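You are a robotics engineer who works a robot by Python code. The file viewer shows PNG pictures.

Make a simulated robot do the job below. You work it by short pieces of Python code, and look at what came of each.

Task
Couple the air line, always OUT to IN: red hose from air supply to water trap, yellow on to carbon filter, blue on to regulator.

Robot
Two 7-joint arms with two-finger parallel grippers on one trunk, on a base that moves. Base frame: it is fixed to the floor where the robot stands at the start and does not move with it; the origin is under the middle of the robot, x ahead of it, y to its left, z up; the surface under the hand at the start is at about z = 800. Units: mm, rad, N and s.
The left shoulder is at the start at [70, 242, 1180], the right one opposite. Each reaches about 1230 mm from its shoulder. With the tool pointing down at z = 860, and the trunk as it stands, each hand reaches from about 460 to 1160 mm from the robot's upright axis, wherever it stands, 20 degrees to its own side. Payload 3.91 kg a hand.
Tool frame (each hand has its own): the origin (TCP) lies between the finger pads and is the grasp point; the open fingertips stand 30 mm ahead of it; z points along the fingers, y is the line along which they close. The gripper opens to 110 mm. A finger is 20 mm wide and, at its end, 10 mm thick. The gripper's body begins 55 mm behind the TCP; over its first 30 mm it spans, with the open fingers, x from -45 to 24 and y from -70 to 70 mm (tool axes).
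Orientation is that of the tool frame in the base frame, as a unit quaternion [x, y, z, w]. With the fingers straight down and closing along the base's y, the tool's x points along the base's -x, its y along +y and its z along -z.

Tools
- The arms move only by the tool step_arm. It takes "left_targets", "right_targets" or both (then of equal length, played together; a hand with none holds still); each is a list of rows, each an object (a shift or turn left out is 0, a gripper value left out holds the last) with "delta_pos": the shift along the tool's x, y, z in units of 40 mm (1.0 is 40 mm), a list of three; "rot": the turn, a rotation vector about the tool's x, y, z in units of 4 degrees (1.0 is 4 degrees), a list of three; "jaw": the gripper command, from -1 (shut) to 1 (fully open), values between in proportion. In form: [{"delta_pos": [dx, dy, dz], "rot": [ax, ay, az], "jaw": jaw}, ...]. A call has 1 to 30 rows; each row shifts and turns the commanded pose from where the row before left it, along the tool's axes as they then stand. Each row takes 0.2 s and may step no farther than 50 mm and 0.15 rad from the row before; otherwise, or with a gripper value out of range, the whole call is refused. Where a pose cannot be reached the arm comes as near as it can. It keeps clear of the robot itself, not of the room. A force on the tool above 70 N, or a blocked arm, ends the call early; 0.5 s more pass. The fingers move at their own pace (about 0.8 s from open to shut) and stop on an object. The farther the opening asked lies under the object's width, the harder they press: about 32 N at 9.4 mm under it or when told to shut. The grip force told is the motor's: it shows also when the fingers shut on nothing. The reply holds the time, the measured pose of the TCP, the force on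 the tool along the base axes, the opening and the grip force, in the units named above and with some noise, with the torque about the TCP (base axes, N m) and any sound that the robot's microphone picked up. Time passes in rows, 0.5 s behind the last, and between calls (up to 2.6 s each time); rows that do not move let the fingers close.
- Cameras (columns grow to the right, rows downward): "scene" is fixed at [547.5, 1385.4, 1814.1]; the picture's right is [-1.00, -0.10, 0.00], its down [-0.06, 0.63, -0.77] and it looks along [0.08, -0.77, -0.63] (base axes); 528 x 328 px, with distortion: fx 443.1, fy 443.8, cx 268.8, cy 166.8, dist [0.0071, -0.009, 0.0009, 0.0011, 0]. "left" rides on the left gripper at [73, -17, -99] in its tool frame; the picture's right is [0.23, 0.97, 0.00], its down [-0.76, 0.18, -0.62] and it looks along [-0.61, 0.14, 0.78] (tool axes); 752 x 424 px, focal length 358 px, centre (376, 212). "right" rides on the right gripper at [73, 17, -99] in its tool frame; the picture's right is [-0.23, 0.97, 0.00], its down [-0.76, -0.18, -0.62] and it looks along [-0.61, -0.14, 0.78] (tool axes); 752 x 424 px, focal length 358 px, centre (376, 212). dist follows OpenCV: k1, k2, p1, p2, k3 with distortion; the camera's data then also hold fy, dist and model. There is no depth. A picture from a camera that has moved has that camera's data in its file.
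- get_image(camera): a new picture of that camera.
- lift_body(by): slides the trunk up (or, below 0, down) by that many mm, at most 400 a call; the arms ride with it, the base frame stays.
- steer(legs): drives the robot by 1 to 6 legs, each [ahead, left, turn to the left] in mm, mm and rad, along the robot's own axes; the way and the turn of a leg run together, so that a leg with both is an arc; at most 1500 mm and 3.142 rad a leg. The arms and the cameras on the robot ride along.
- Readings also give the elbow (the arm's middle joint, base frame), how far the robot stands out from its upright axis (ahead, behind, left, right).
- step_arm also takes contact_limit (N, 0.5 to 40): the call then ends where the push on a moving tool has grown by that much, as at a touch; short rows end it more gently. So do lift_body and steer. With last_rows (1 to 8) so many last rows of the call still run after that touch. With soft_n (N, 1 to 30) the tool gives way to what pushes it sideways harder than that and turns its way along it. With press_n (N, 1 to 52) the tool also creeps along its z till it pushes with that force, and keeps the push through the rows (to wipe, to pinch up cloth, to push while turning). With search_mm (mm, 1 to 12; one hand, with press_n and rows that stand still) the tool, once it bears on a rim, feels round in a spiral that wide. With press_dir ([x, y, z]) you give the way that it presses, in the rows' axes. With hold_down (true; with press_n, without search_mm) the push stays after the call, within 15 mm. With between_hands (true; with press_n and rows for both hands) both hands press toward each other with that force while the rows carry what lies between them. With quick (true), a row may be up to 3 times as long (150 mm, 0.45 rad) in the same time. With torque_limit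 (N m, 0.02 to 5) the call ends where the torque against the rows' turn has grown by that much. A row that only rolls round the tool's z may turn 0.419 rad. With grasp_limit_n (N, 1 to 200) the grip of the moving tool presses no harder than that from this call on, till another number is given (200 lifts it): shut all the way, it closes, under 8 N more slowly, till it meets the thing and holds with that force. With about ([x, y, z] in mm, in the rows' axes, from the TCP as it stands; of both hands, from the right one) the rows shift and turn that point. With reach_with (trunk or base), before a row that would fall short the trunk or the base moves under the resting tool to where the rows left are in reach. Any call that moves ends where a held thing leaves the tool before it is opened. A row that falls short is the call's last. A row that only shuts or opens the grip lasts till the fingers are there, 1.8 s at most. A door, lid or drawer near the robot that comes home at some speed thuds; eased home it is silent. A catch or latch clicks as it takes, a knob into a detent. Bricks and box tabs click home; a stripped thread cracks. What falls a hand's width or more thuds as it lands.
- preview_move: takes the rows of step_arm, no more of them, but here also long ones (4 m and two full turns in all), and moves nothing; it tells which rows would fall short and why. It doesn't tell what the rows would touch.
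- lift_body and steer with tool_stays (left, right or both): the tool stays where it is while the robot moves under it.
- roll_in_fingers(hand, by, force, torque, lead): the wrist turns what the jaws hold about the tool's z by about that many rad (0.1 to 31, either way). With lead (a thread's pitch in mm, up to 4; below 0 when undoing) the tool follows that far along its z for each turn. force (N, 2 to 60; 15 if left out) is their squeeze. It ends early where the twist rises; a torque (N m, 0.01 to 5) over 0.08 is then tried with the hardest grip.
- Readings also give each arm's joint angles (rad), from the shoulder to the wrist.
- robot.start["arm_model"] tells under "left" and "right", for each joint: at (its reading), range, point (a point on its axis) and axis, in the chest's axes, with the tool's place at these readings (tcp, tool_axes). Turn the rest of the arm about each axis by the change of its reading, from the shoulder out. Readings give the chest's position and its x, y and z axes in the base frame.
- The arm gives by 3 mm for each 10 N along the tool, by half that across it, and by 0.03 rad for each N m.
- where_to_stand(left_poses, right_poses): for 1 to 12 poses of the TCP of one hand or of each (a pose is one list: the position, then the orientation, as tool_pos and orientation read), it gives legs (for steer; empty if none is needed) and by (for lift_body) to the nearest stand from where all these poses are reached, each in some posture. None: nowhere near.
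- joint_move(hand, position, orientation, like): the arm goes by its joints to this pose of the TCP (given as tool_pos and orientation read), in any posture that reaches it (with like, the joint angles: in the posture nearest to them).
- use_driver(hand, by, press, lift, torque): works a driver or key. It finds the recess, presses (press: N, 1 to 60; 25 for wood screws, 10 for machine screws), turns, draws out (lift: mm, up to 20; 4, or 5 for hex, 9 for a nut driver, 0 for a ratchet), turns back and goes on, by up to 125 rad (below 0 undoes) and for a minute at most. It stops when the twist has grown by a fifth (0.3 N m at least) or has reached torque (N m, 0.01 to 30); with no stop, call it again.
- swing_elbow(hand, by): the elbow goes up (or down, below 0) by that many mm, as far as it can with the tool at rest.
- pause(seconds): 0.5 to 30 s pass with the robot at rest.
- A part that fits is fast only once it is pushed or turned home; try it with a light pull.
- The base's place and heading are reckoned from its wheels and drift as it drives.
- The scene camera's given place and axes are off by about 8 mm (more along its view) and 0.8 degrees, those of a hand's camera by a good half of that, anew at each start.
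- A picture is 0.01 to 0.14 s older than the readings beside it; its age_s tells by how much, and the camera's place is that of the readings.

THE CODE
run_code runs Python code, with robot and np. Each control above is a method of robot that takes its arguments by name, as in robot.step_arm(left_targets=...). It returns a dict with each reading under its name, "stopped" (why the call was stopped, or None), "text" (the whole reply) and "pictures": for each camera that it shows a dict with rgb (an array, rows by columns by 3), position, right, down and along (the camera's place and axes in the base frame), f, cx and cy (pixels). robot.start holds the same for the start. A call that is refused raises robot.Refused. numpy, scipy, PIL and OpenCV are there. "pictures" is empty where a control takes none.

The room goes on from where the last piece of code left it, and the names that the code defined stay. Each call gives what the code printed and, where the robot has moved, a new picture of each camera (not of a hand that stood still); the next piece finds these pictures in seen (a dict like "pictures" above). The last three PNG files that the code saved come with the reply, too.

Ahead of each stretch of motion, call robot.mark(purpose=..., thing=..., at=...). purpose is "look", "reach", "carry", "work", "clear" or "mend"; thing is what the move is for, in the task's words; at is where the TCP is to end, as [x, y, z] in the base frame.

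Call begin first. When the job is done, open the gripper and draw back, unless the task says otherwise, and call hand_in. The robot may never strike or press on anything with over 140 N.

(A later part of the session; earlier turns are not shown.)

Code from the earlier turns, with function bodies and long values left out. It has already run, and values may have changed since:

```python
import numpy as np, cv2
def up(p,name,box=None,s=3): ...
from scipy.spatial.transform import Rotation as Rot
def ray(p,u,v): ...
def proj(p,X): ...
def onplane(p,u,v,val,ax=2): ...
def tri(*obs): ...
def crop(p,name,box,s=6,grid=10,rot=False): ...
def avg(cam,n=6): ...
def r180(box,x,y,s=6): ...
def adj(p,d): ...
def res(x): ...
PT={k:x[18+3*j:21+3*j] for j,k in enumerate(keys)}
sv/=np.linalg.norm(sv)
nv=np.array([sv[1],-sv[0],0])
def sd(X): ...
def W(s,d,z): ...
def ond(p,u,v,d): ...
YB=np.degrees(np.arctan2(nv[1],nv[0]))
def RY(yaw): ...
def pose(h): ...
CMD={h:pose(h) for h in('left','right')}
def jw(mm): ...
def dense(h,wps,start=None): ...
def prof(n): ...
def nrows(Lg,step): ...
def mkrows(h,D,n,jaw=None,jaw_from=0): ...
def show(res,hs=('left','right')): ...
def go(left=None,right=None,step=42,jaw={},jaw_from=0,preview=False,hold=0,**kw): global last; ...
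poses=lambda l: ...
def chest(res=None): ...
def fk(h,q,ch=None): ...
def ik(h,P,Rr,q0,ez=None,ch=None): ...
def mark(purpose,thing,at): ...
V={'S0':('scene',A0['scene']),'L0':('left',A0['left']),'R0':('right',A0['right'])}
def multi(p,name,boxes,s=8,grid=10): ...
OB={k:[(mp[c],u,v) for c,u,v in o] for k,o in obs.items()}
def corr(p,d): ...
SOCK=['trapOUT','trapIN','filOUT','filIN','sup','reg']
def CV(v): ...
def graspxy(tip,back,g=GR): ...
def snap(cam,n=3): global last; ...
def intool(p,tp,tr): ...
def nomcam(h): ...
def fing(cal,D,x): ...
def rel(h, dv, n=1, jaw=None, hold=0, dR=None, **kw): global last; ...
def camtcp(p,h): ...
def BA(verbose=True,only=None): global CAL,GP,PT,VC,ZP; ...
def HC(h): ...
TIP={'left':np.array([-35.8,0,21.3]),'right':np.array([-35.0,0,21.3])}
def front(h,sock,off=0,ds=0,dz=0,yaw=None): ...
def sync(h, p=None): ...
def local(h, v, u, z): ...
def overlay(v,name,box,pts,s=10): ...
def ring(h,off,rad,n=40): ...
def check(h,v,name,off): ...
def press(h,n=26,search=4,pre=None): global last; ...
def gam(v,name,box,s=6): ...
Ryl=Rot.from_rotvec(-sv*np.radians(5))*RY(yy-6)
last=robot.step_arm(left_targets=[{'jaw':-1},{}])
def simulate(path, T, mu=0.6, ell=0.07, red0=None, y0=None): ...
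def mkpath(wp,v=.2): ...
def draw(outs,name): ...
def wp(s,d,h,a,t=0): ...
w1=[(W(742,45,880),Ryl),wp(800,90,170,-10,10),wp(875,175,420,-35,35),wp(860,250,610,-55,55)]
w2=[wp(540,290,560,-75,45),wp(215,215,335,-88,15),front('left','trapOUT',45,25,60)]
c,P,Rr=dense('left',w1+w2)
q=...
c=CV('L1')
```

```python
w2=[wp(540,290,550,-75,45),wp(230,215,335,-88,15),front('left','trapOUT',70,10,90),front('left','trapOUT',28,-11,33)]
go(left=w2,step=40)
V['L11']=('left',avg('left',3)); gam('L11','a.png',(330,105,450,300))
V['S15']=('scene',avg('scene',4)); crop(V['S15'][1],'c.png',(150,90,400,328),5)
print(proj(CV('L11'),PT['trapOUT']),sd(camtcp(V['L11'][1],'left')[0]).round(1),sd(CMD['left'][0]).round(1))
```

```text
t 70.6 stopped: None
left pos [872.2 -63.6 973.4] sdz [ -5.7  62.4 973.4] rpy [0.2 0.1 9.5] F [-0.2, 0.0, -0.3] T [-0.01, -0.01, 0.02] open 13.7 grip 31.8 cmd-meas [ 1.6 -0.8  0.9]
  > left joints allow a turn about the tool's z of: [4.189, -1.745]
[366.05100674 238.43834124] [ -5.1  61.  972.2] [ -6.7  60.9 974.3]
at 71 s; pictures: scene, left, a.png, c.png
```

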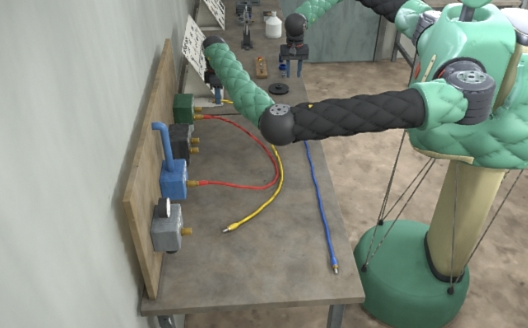

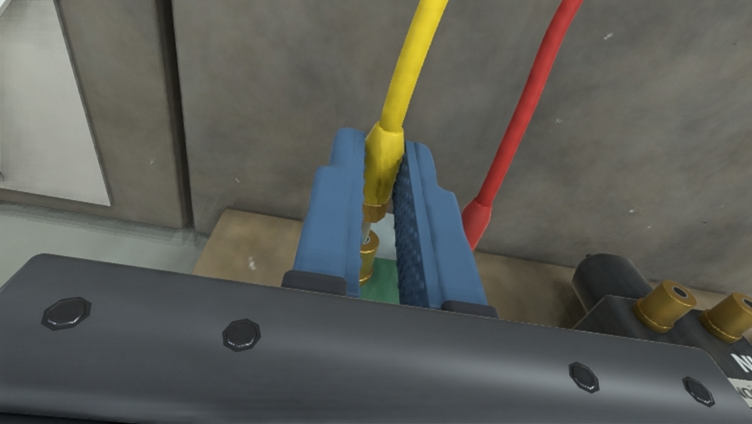

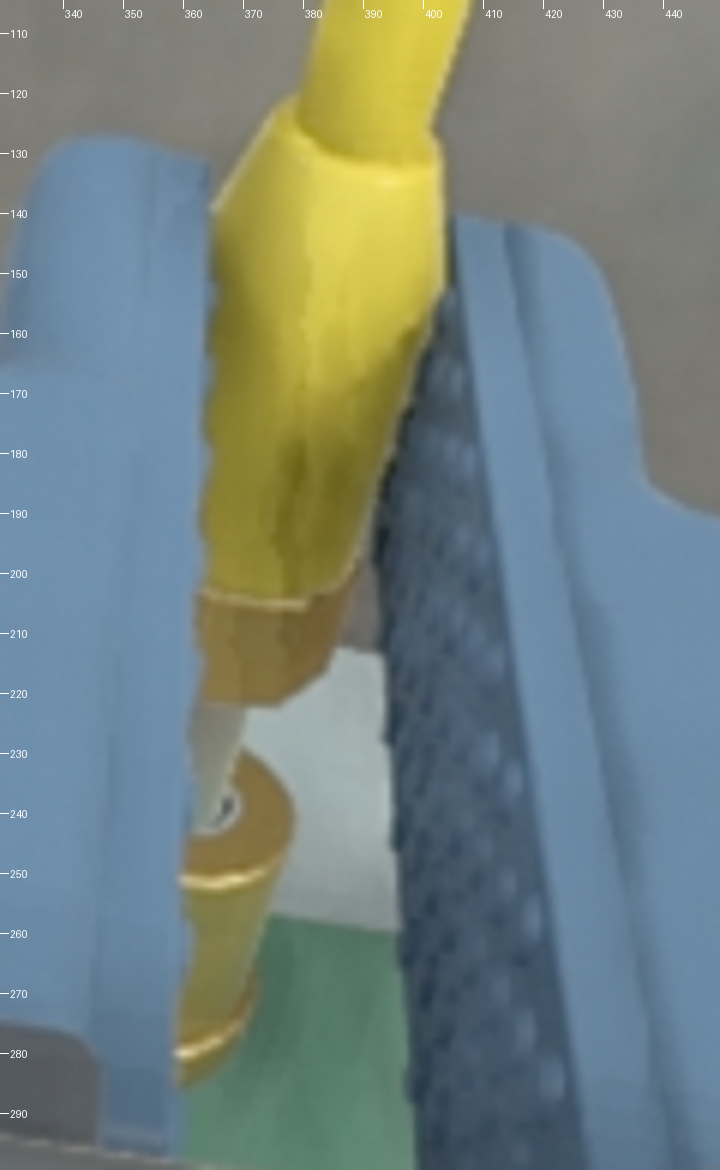

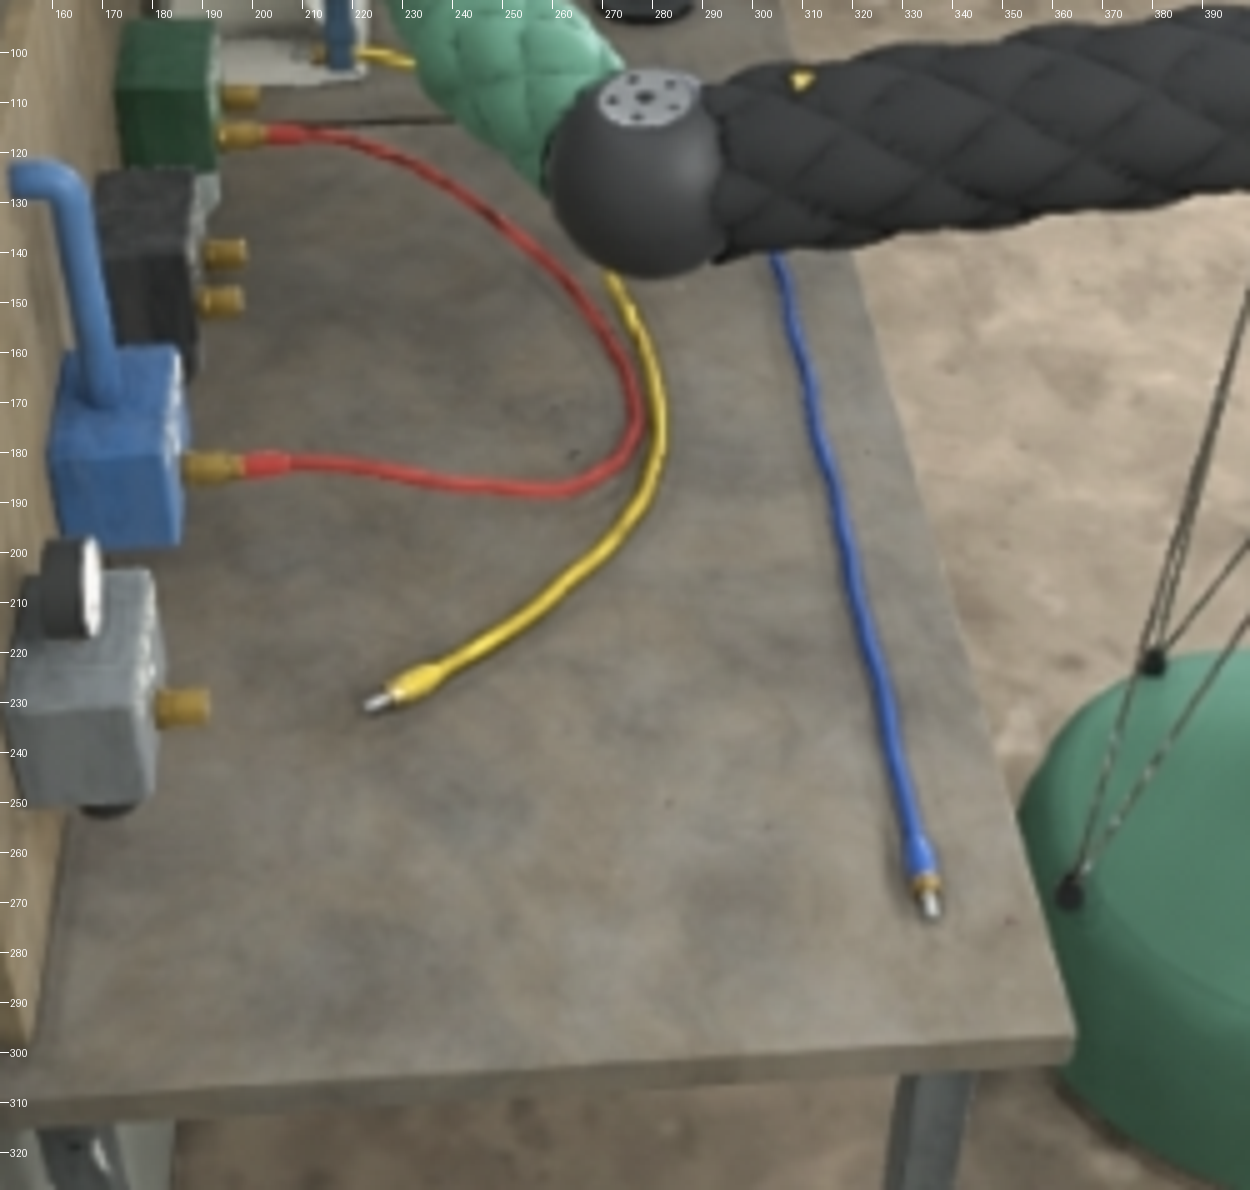

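```python
def ringat(h,X,rad,off=0,n=40): return [proj(HC(h),np.array(X)+[-off,rad*np.cos(a),rad*np.sin(a)]) for a in np.linspace(0,2*np.pi,n,endpoint=False)]
def showsock(h,v,X,name,box,s=10):
    overlay(v,name,box,[(u,'lime') for u in ringat(h,X,11)+ringat(h,X,5.3,0,20)]+[(u,'cyan') for u in ringat(h,X,12.5,25)],s)
zt=972.9-917.6
X=onplane(HC('left'),359.6,237.6,zt); print(X.round(1))
showsock('left','L11',X,'a.png',(335,215,400,295))
multi(V['L11'][1],'b.png',[(630,270,752,345)],10)
for k in('filOUT','filIN'): print(proj(CV('L11'),PT[k]))
```

```text
[-66.7   5.7  55.3]
[683.02378214 291.66322256]
[753.35220297 303.3297574 ]
at 71 s; pictures: a.png, b.png
```

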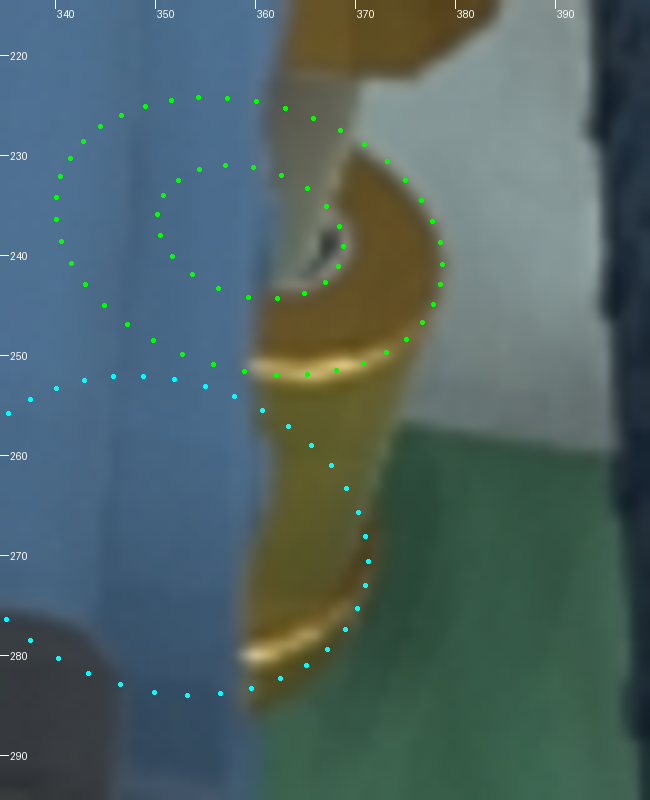

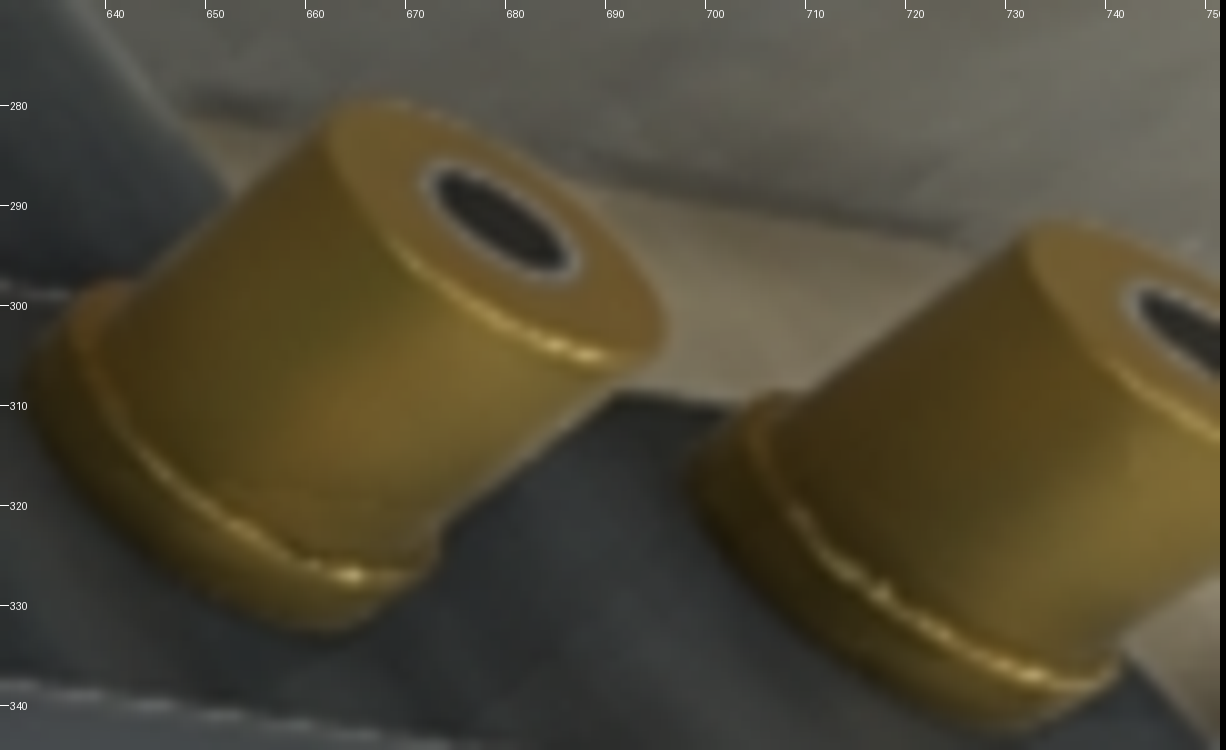

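```python
def lineup(h,X,off=5):
    p,r=CMD[h]; d=np.array(X)-TIP[h]+[off,0,0]
    return [(p+r.apply(d*[.45,.75,.75]),r),(p+r.apply(d),r)]
go(left=lineup('left',X),step=14)
V['L12']=('left',avg('left',3)); check('left','L12','a.png',5)
```

```text
t 72.0 stopped: None
left pos [896.9 -54.9 941.3] sdz [ -1.2  36.6 941.3] rpy [0.4 0.1 9.5] F [0.1, -0.3, -0.1] T [0.02, 0.01, -0.01] open 13.7 grip 32.0 cmd-meas [-0.5  0.1  1.4]
  > left joints allow a turn about the tool's z of: [4.189, -1.745]
left cam tcp [ -2.4  37.3 939.5] cmd [ -1.   37.1 942.7]
at 73 s; pictures: scene, left, a.png
```

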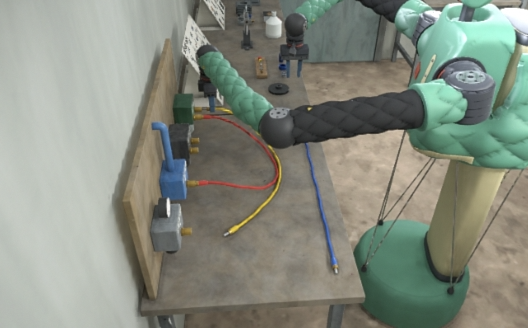

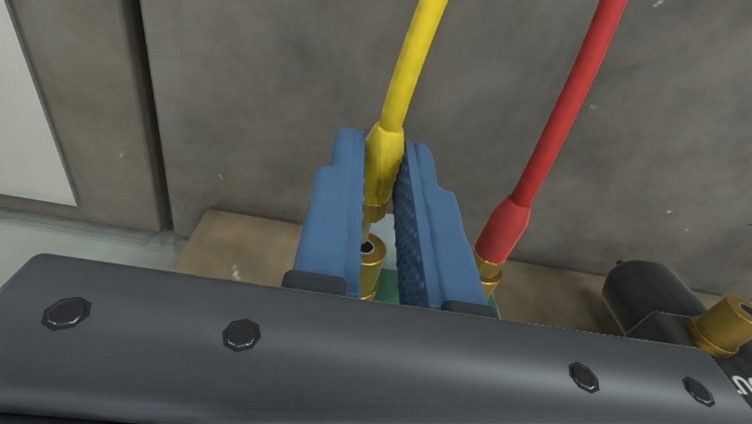

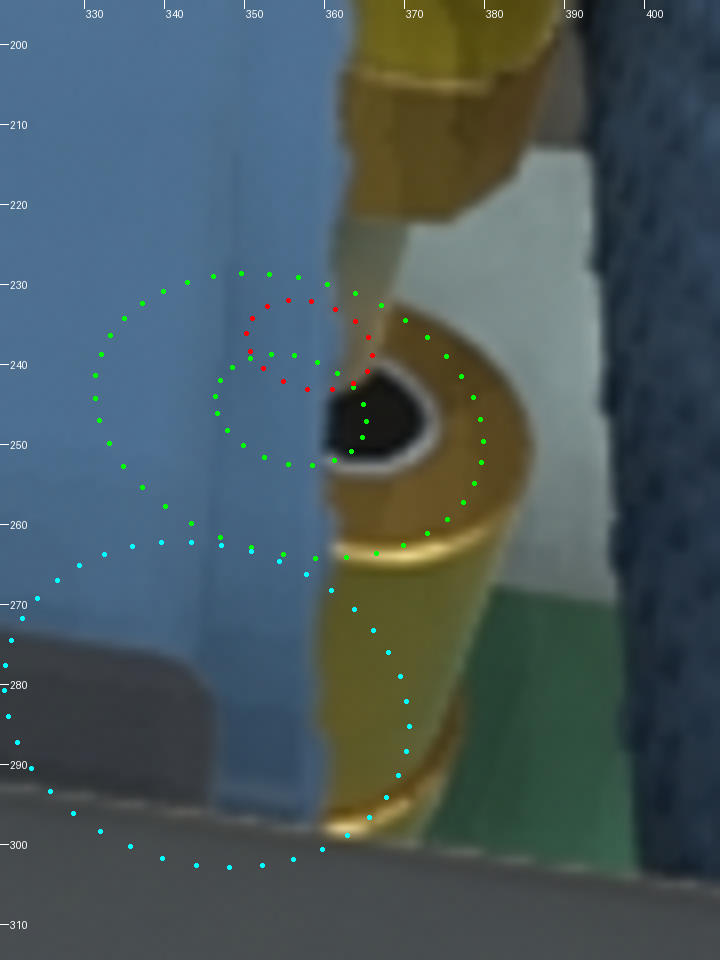

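```python
X2=onplane(HC('left'),362.8,246,23.3); print(X2.round(1))
mark('work','yellow hose into water trap OUT',front('left','trapOUT',-16)[0])
r=press('left',n=30,pre=sv*X2[1]+nv*2)
V['L13']=('left',avg('left',3)); gam('L13','a.png',(330,105,450,300))
```

```text
[-42.1   3.   23.3]
t 73.5 stopped: None
left pos [895.8 -52.6 941.6] sdz [  1.3  37.3 941.6] rpy [0.2 0.1 9.5] F [0.1, -0.1, -0.4] T [-0.03, -0.04, 0.02] open 13.7 grip 31.9 cmd-meas [2.1 1.  1.1]
  > left joints allow a turn about the tool's z of: [4.189, -1.745]
t 83.2 stopped: stopped in row 5 (left hand): it sank and bears again, or is held from two sides; the commanded pose is now the measured one
left pos [918.9 -48.1 941. ] sdz [  1.9  13.8 941. ] rpy [0.8 2.2 9.5] F [-3.5, -1.2, 2.4] T [-0.01, 0.1, -0.02] open 13.7 grip 31.8 cmd-meas [0. 0. 0.]
  > left joints allow a turn about the tool's z of: [4.014, -1.92]
  > the left tool went since the first touch: [15.3, 2.5, -0.4]
  > heard: snap
  > stopped in row 5 (left hand): it sank and bears again, or is held from two sides; the commanded pose is now the measured one
at 83 s; pictures: scene, left, a.png
```

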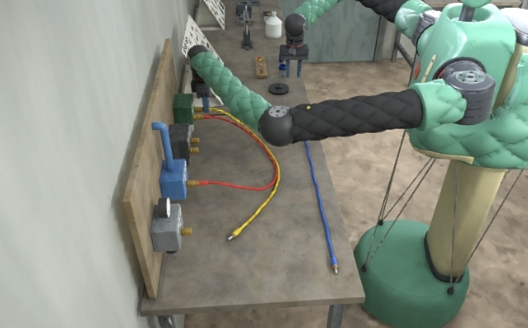

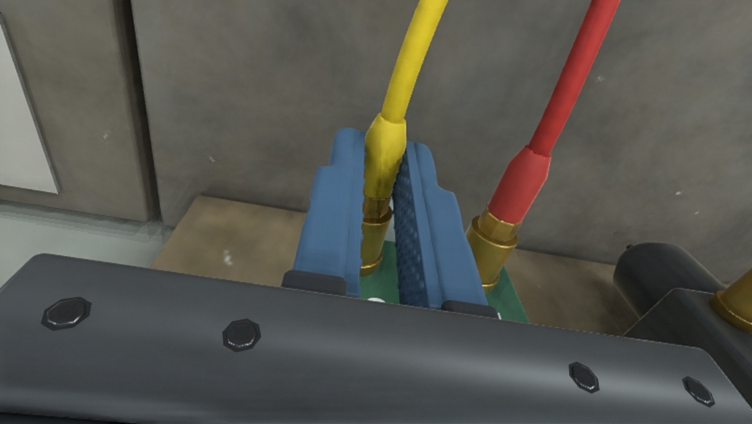

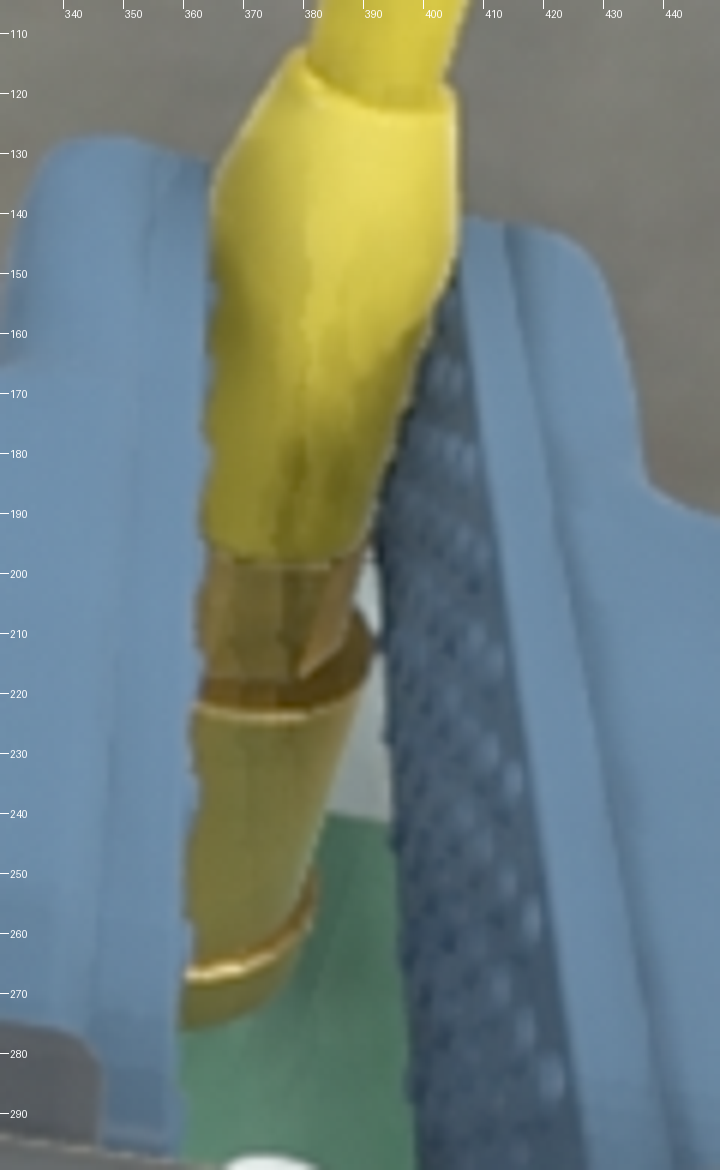

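```python
def tug(h,what):
    mark('work',what,pose(h)[0]-nv*2)
    r=rel(h,-nv*6,n=4,contact_limit=12); return r
tug('left','yellow hose: light pull at water trap OUT')
V['S16']=('scene',avg('scene',6)); crop(V['S16'][1],'c.png',(200,200,290,260),12)
```

```text
t 84.5 stopped: stopped in row 4 (left hand): the force on the tool changed by as much as was asked; the commanded pose now lies on the row's line, as far along as the tool got
left pos [918.6 -47.9 940.9] sdz [  2.2  14.  940.9] rpy [0.6 1.8 9.4] F [3.1, -1.6, 0.5] T [-0.12, -0.01, -0.07] open 13.7 grip 32.2 cmd-meas [0. 0. 0.]
  > left joints allow a turn about the tool's z of: [4.014, -1.92]
  > stopped in row 4 (left hand): the force on the tool changed by as much as was asked; the commanded pose now lies on the row's line, as far along as the tool got
at 84 s; pictures: scene, c.png
```

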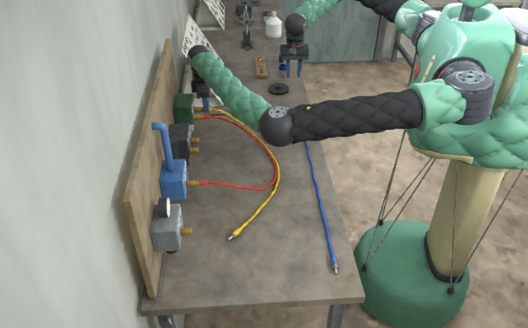

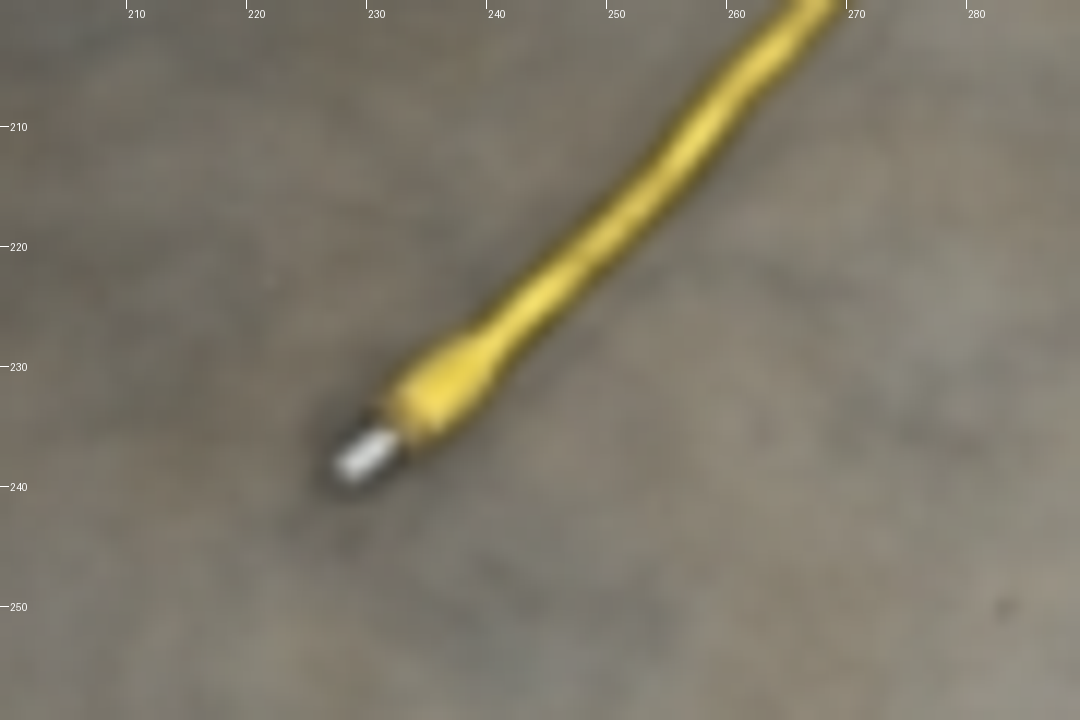

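```python
c=CV('S0'); t=onplane(c,227.8,239.2,807.8); b=onplane(c,240.2,228.4,807.8)
g2,y2=graspxy(t,b,39); print(sd(t).round(1),sd(b).round(1),sd(g2).round(1),y2)
for nm,q in {'body':[-45,-70,-55],'body2':[-45,70,-55],'body3':[24,-70,-55],'cam':[100,-17,-99]}.items(): print(nm,sd(np.array([g2[0],g2[1],830])+RY(y2).apply(q)).round(0))
CMD['left']=pose('left')
mark('clear','yellow hose',W(3,25,990))
last=robot.step_arm(left_targets=[{'jaw':jw(30)}])
V['L14']=('left',avg('left',3)); gam('L14','a.png',(330,105,450,300))
mark('reach','yellow hose',[g2[0],g2[1],830])
wl=[(W(3,22,985),RY(YB)),(W(90,90,1015),RY(YB+5)),(W(400,130,1010),RY(y2-15)),(np.array([g2[0],g2[1],945])-sv*15,RY(y2)),([g2[0],g2[1],875],RY(y2))]
go(left=wl,step=42,jaw={'left':jw(38)},jaw_from=4)
V['L15']=('left',avg('left',3)); gam('L15','b.png',(320,50,450,250))
```

```text
[579.3  89.4 807.8] [537.9 127.7 807.8] [550.7 115.9 807.8] 56.65118603724593
body [536.  34. 885.]
body2 [631. 137. 885.]
body3 [485.  81. 885.]
cam [466. 171. 929.]
t 90.4 stopped: None
left pos [725.8 475.9 879.2] sdz [550.6 117.9 879.2] rpy [ 0.2  0.4 56.9] F [0.9, 0.8, 0.7] T [0.01, 0.02, 0.0] open 37.6 grip 0.0 cmd-meas [ 1.9  0.4 -4.2]
  > left joints allow a turn about the tool's z of: [4.538, -1.396]
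at 90 s; pictures: scene, left, a.png, b.png
```

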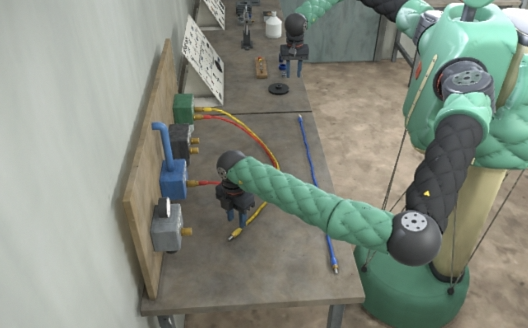

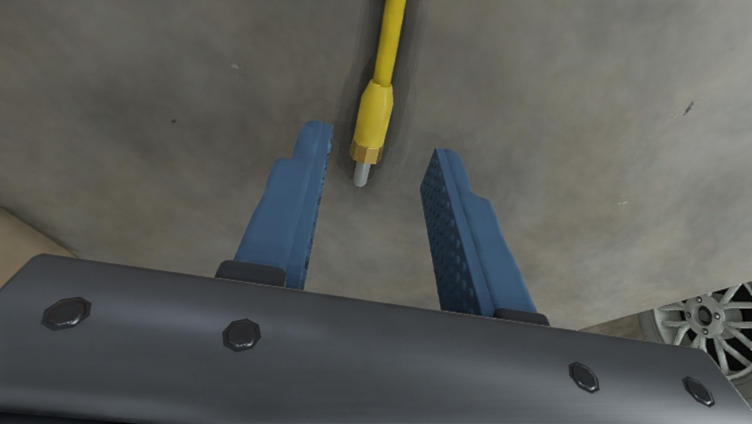

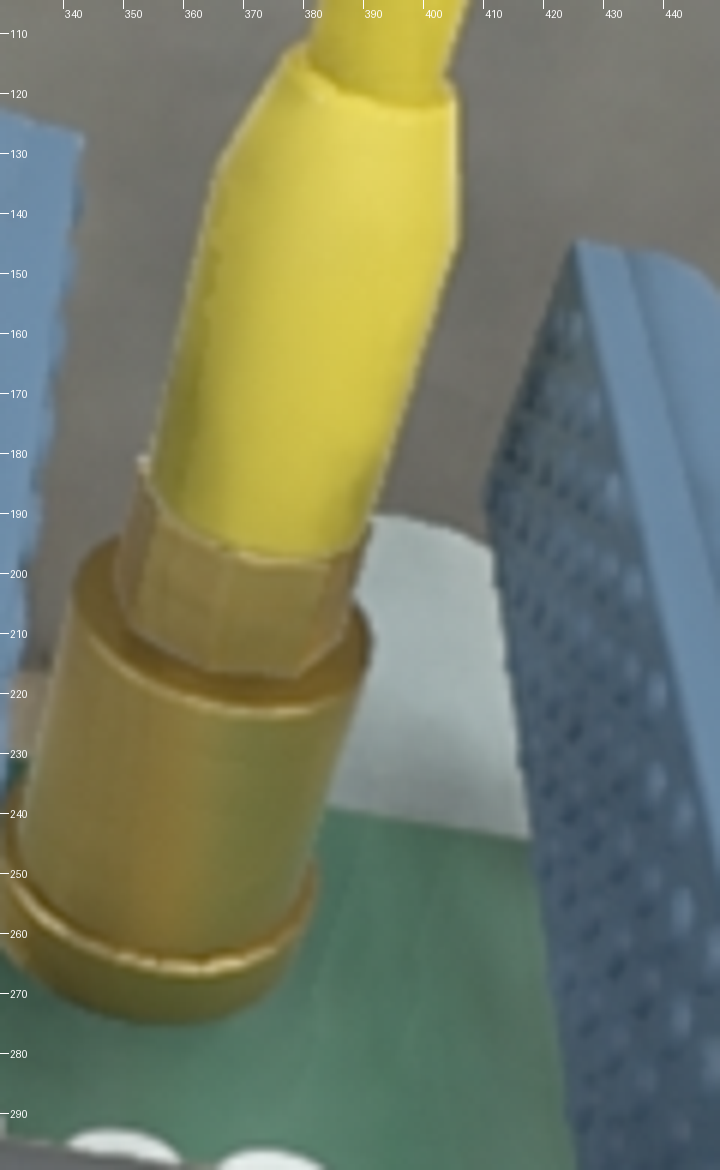

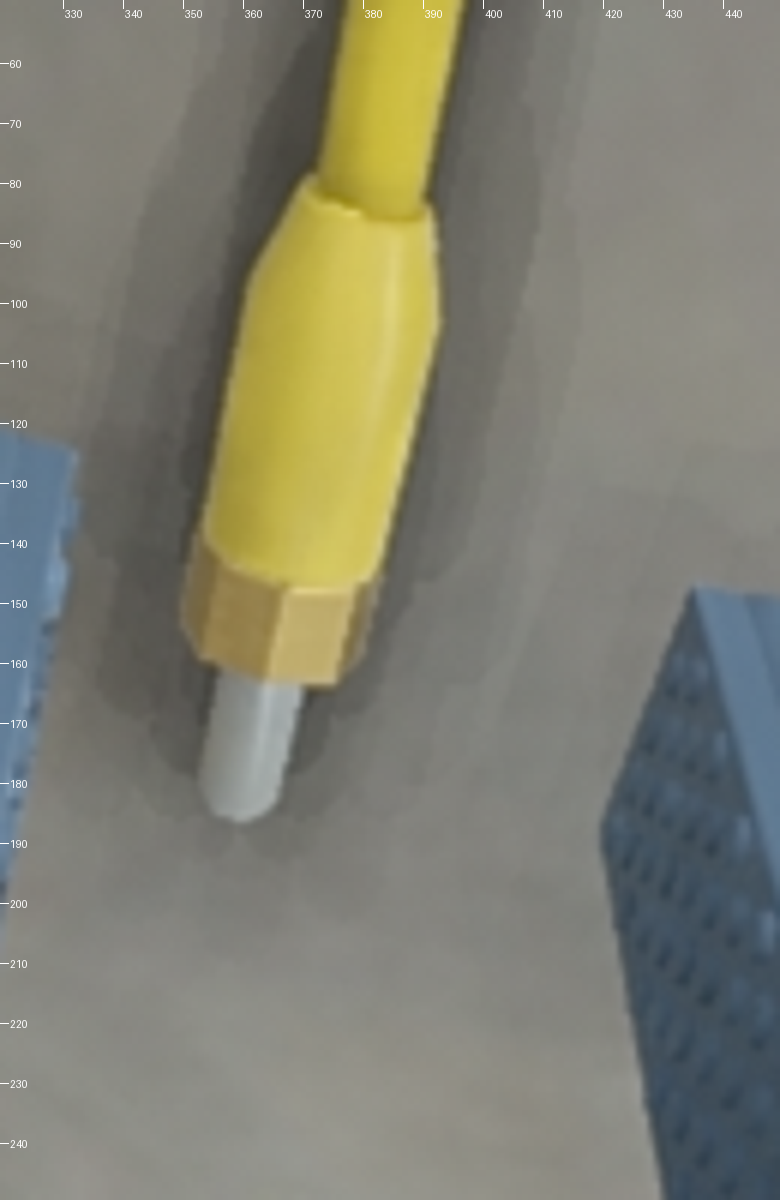

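```python
def plan_grasp(h,v,tp,bp,g=39):
    ct,cr=camtcp(V[v][1],h); p=(pose(h)[0]+ct)/2; r=Rot.concatenate([cr,pose(h)[1]]).mean()
    c=HC(h); q={'position':p+r.apply(c['position']),**{k:r.apply(c[k]) for k in('right','down','along')},'f':c['f'],'cx':c['cx'],'cy':c['cy']}
    t=onplane(q,*tp,807.8); b=onplane(q,*bp,807.8); gp,yw=graspxy(t,b,g)
    print(h,'tcp',p.round(1),'len',np.linalg.norm(t-b).round(1),'grip',gp.round(1),'yaw',round(yw,1))
    CMD[h]=(p,r); return gp,yw
g2,y2=plan_grasp('left','L15',(359.5,182.5),(381.3,80.8))
go(left=[([g2[0],g2[1],839],RY(y2))],step=16)
r=rel('left',[0,0,-11],n=4,contact_limit=3)
last=robot.step_arm(left_targets=[{'jaw':-1},{}]); show(last,['left'])
V['L16']=('left',avg('left',3)); gam('L16','a.png',(320,105,440,280))
print(sd(camtcp(V['L16'][1],'left')[0]).round(1))
```

```text
left tcp [726.2 475.2 878.4] len 55.7 grip [727.8 475.5 807.8] yaw 58.6
t 91.7 stopped: None
left pos [728.5 476.6 837.1] sdz [550.8 115.1 837.1] rpy [ 0.2 -0.1 58.3] F [-0.7, 0.6, -0.5] T [-0.01, 0.02, 0.02] open 37.6 grip 0.0 cmd-meas [-0.7 -1.1  1.9]
  > left joints allow a turn about the tool's z of: [4.538, -1.396]
t 93.2 stopped: stopped in row 4 (left hand): the force on the tool changed by as much as was asked; the commanded pose now lies on the row's line, as far along as the tool got
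left pos [728.3 475.1 831.3] sdz [549.4 115.6 831.3] rpy [ 0.2 -0.1 58.3] F [0.6, 0.5, 1.0] T [-0.01, 0.0, -0.02] open 37.6 grip 0.0 cmd-meas [0. 0. 0.]
  > left joints allow a turn about the tool's z of: [4.538, -1.396]
  > stopped in row 4 (left hand): the force on the tool changed by as much as was asked; the commanded pose now lies on the row's line, as far along as the tool got
t 94.1 stopped: None
left pos [728.3 474.7 831.4] sdz [549.  115.6 831.4] rpy [ 0.1 -0.1 58.3] F [0.7, 0.3, 0.3] T [0.0, -0.01, 0.01] open 13.0 grip 31.7 cmd-meas [ 0.   0.4 -0.1]
  > left joints allow a turn about the tool's z of: [4.538, -1.396]
[547.5 116.  829.1]
at 94 s; pictures: scene, left, a.png
```

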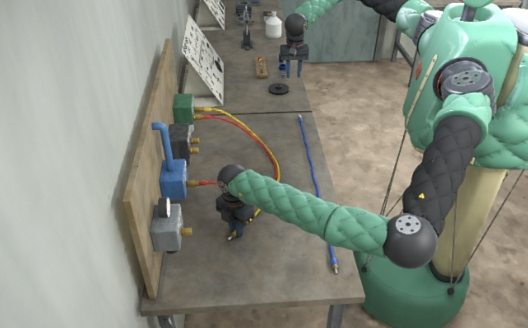

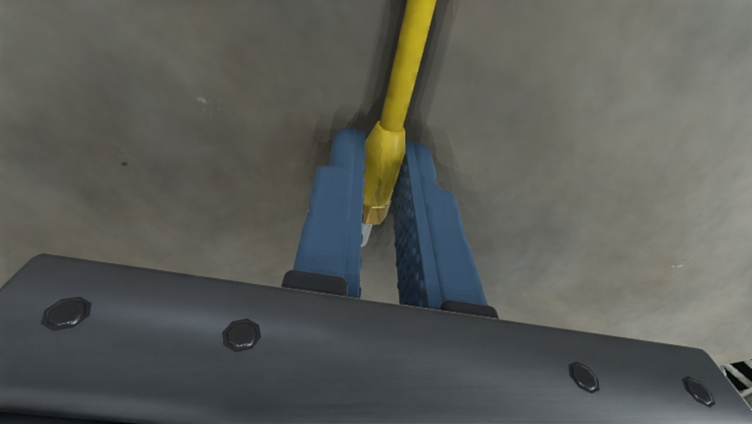

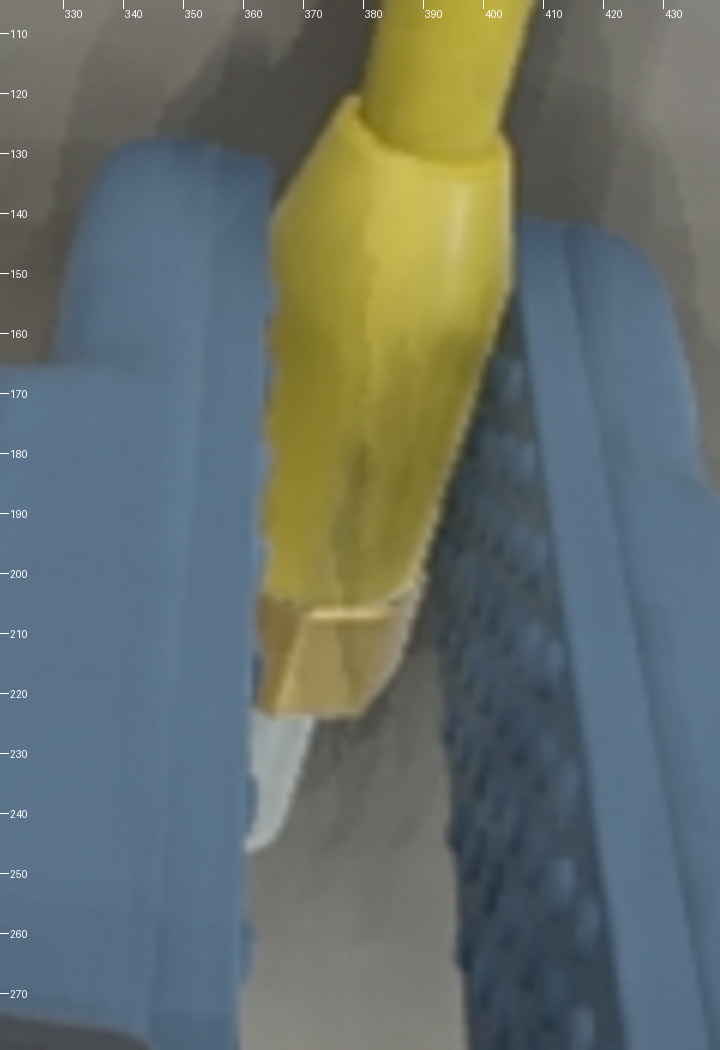

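```python
t=onplane(HC('left'),359,240.3,22.2); print(t.round(1),onplane(HC('left'),390.7,124.5,22.2).round(1))
TIP['left']=np.array([t[0],0,22.2])
CMD['left']=(np.array([728.3,474.5,830.2]),CMD['left'][1])
mark('carry','yellow hose',front('left','filIN',5)[0])
wl=[(W(535,118,930),RY(y2-10)),(W(460,115,1000),RY(YB+18)),front('left','filIN',28,55,35)]
go(left=wl,step=34)
V['L17']=('left',avg('left',3))
pp=[proj(CV('L17'),PT[k]) for k in('filIN','filOUT')]; print(pp)
multi(V['L17'][1],'a.png',[(int(p[0])-28,int(p[1])-22,int(p[0])+32,int(p[1])+58) for p in pp]+[(350,195,400,255)],9)
print(sd(camtcp(V['L17'][1],'left')[0]).round(1))
```

```text
[-38.    0.4  22.2] [17.3 -0.2 22.2]
t 97.7 stopped: None
left pos [816.  262.1 974. ] sdz [324.8  64.2 974. ] rpy [ 0.4 -0.2  9.3] F [-0.5, 0.6, -0.1] T [0.04, 0.0, -0.01] open 12.9 grip 32.1 cmd-meas [ 2.6 -0.1  0.9]
  > left joints allow a turn about the tool's z of: [4.014, -1.92]
[array([244.77655174, 219.76828655]), array([132.29524652, 201.42515826])]
[325.7  63.7 973. ]
at 98 s; pictures: scene, left, a.png
```

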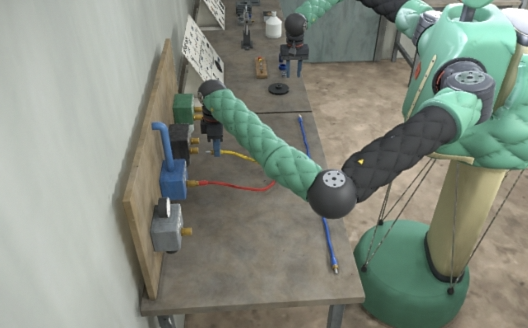

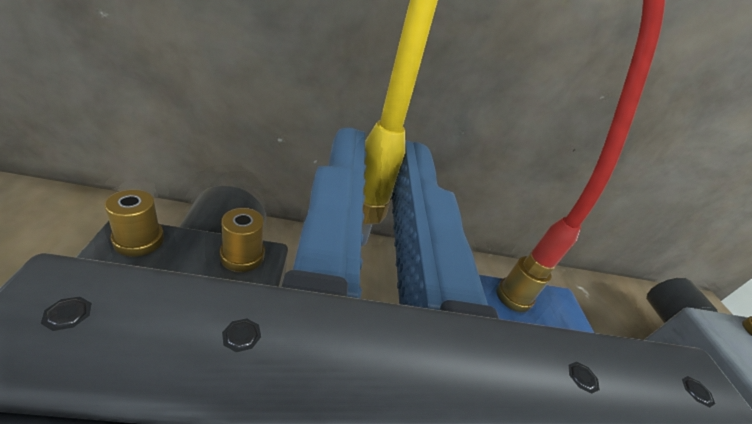

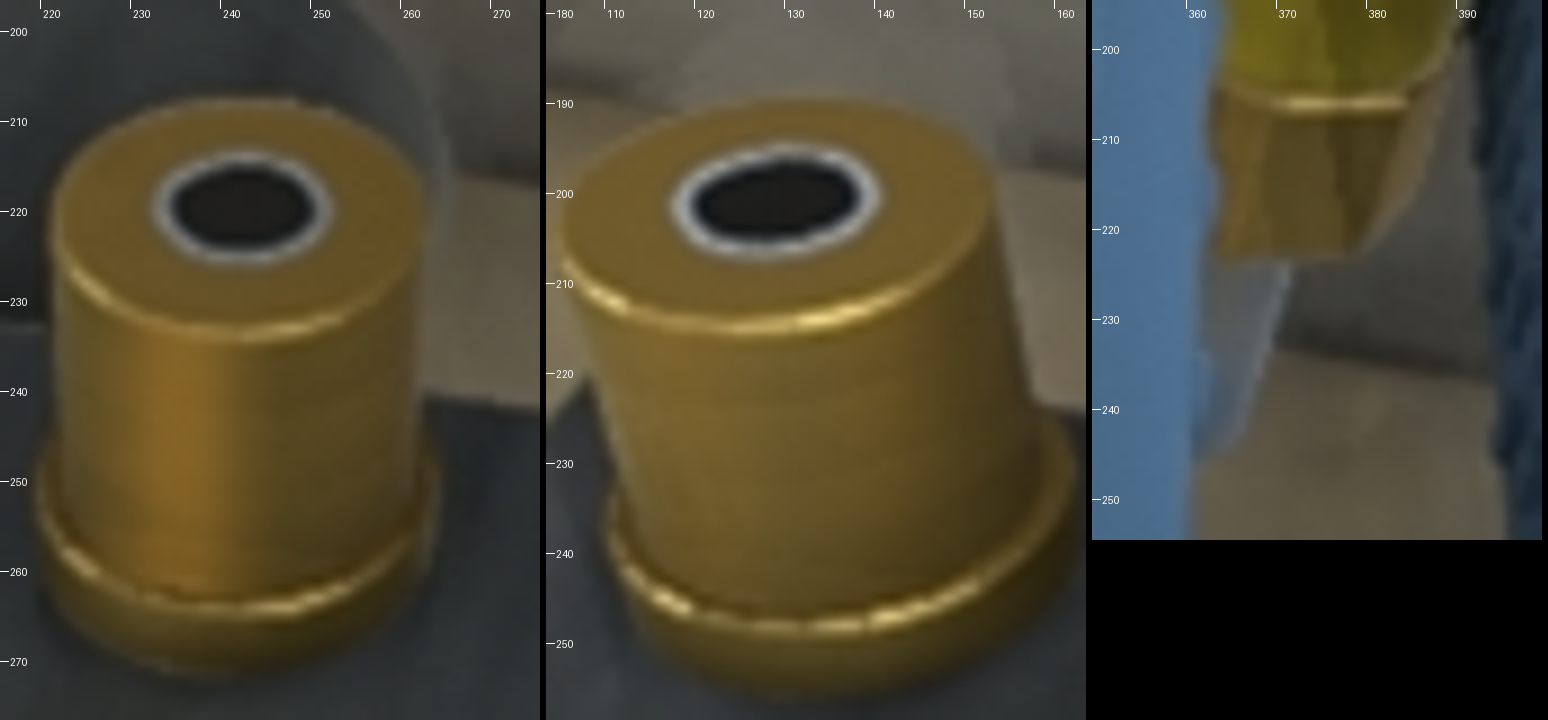

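```python
OB['filIN']+=[('L17',242.5,219.6)]; OB['filOUT']+=[('L17',129,200.7),('L11',679.7,291.5)]; OB['trapOUT']+=[('L11',359.6,237.6),('L12',362.8,246)]
BA(only=SOCK)
X=onplane(HC('left'),242.5,219.6,56.1); print(X.round(1),onplane(HC('left'),129,200.7,56.1).round(1))
go(left=lineup('left',X),step=18)
V['L18']=('left',avg('left',3)); check('left','L18','a.png',5)
```

```text
cost 26.6 plug z 807.6 sock z 917.1 +- 1.0 finger [-0.4  0.8 -0.9 -0.5]
scene [ 0.6  4.3 -9.9] [0.0052 0.0067 0.0035]
left [-2.2 -0.6  9.3] [-0.0039  0.0073 -0.0012]
right [-4.1 -5.1  1.2] [-0.0061  0.0046  0.0056]
trapIN [928.5  11.6 917.4] [ 59.2  -5.5 917.4] [0.9 0.7 1. ]
trapOUT [938.2 -45.2 916.5] [  1.6  -5.7 916.5] [0.9 0.6 1. ]
filIN [893.7 217.7 917.2] [268.2  -5.2 917.2] [1.  0.8 1.1]
filOUT [902.7 162.3 917.4] [212.1  -4.9 917.4] [0.8 0.8 1. ]
sup [865.2 387.  917.1] [439.9  -5.  917.1] [1.1 0.7 1.1]
reg [832.5 584.2 917.3] [639.8  -5.2 917.3] [0.8 1.  1. ]
[-69.2 -58.   56.1] [ -69.6 -114.6   56.1]
t 99.3 stopped: None
left pos [853.5 210.6 940.1] sdz [267.8  35.7 940.1] rpy [ 0.4 -0.2  9.3] F [-0.1, -0.1, -0.1] T [0.04, -0.01, 0.0] open 12.9 grip 31.6 cmd-meas [ 0.5 -1.4  0.9]
  > left joints allow a turn about the tool's z of: [4.014, -1.92]
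left cam tcp [267.3  34.9 938.7] cmd [266.3  35.4 941. ]
at 99 s; pictures: scene, left, a.png
```

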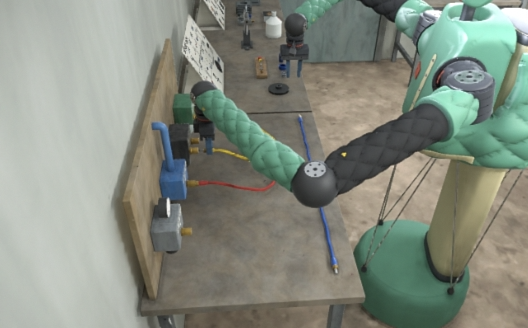

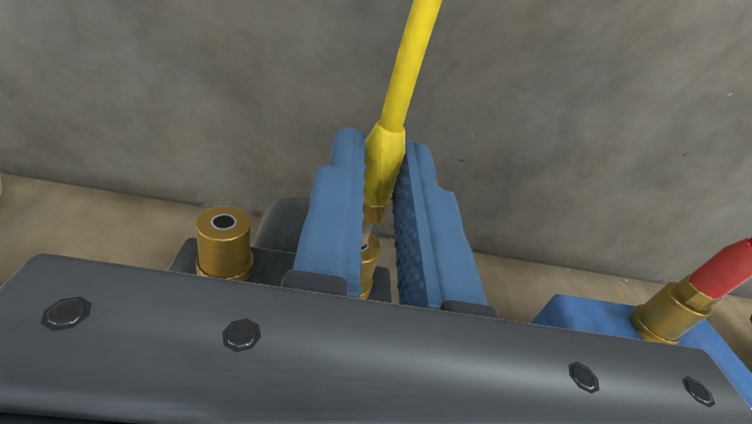

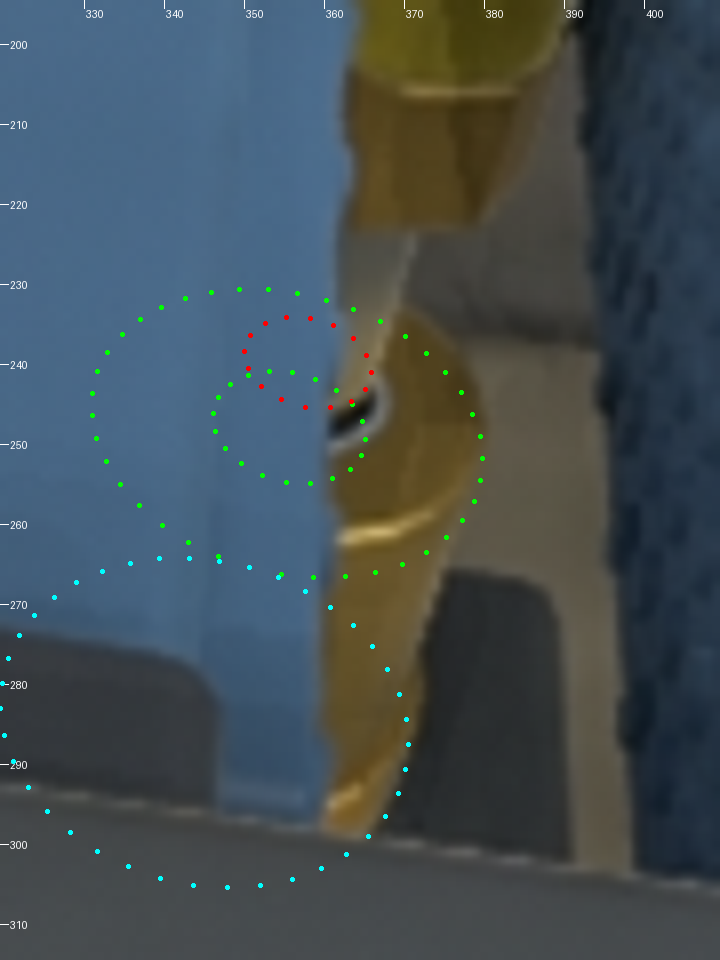

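```python
mark('work','yellow hose into carbon filter IN',front('left','filIN',-16)[0])
r=press('left',n=30)
V['L19']=('left',avg('left',3)); gam('L19','a.png',(330,105,450,300))
```

```text
t 104.8 stopped: stopped in row 5 (left hand): it sank and bears again, or is held from two sides; the commanded pose is now the measured one
left pos [873.3 214.6 941.4] sdz [268.5  15.5 941.4] rpy [0.2 2.1 9.4] F [-6.5, 0.0, 1.2] T [-0.04, 0.13, 0.1] open 13.5 grip 31.8 cmd-meas [0. 0. 0.]
  > left joints allow a turn about the tool's z of: [3.84, -2.094]
  > the left tool went since the first touch: [14.7, 2.4, 0.5]
  > heard: snap
  > stopped in row 5 (left hand): it sank and bears again, or is held from two sides; the commanded pose is now the measured one
at 105 s; pictures: scene, left, a.png
```

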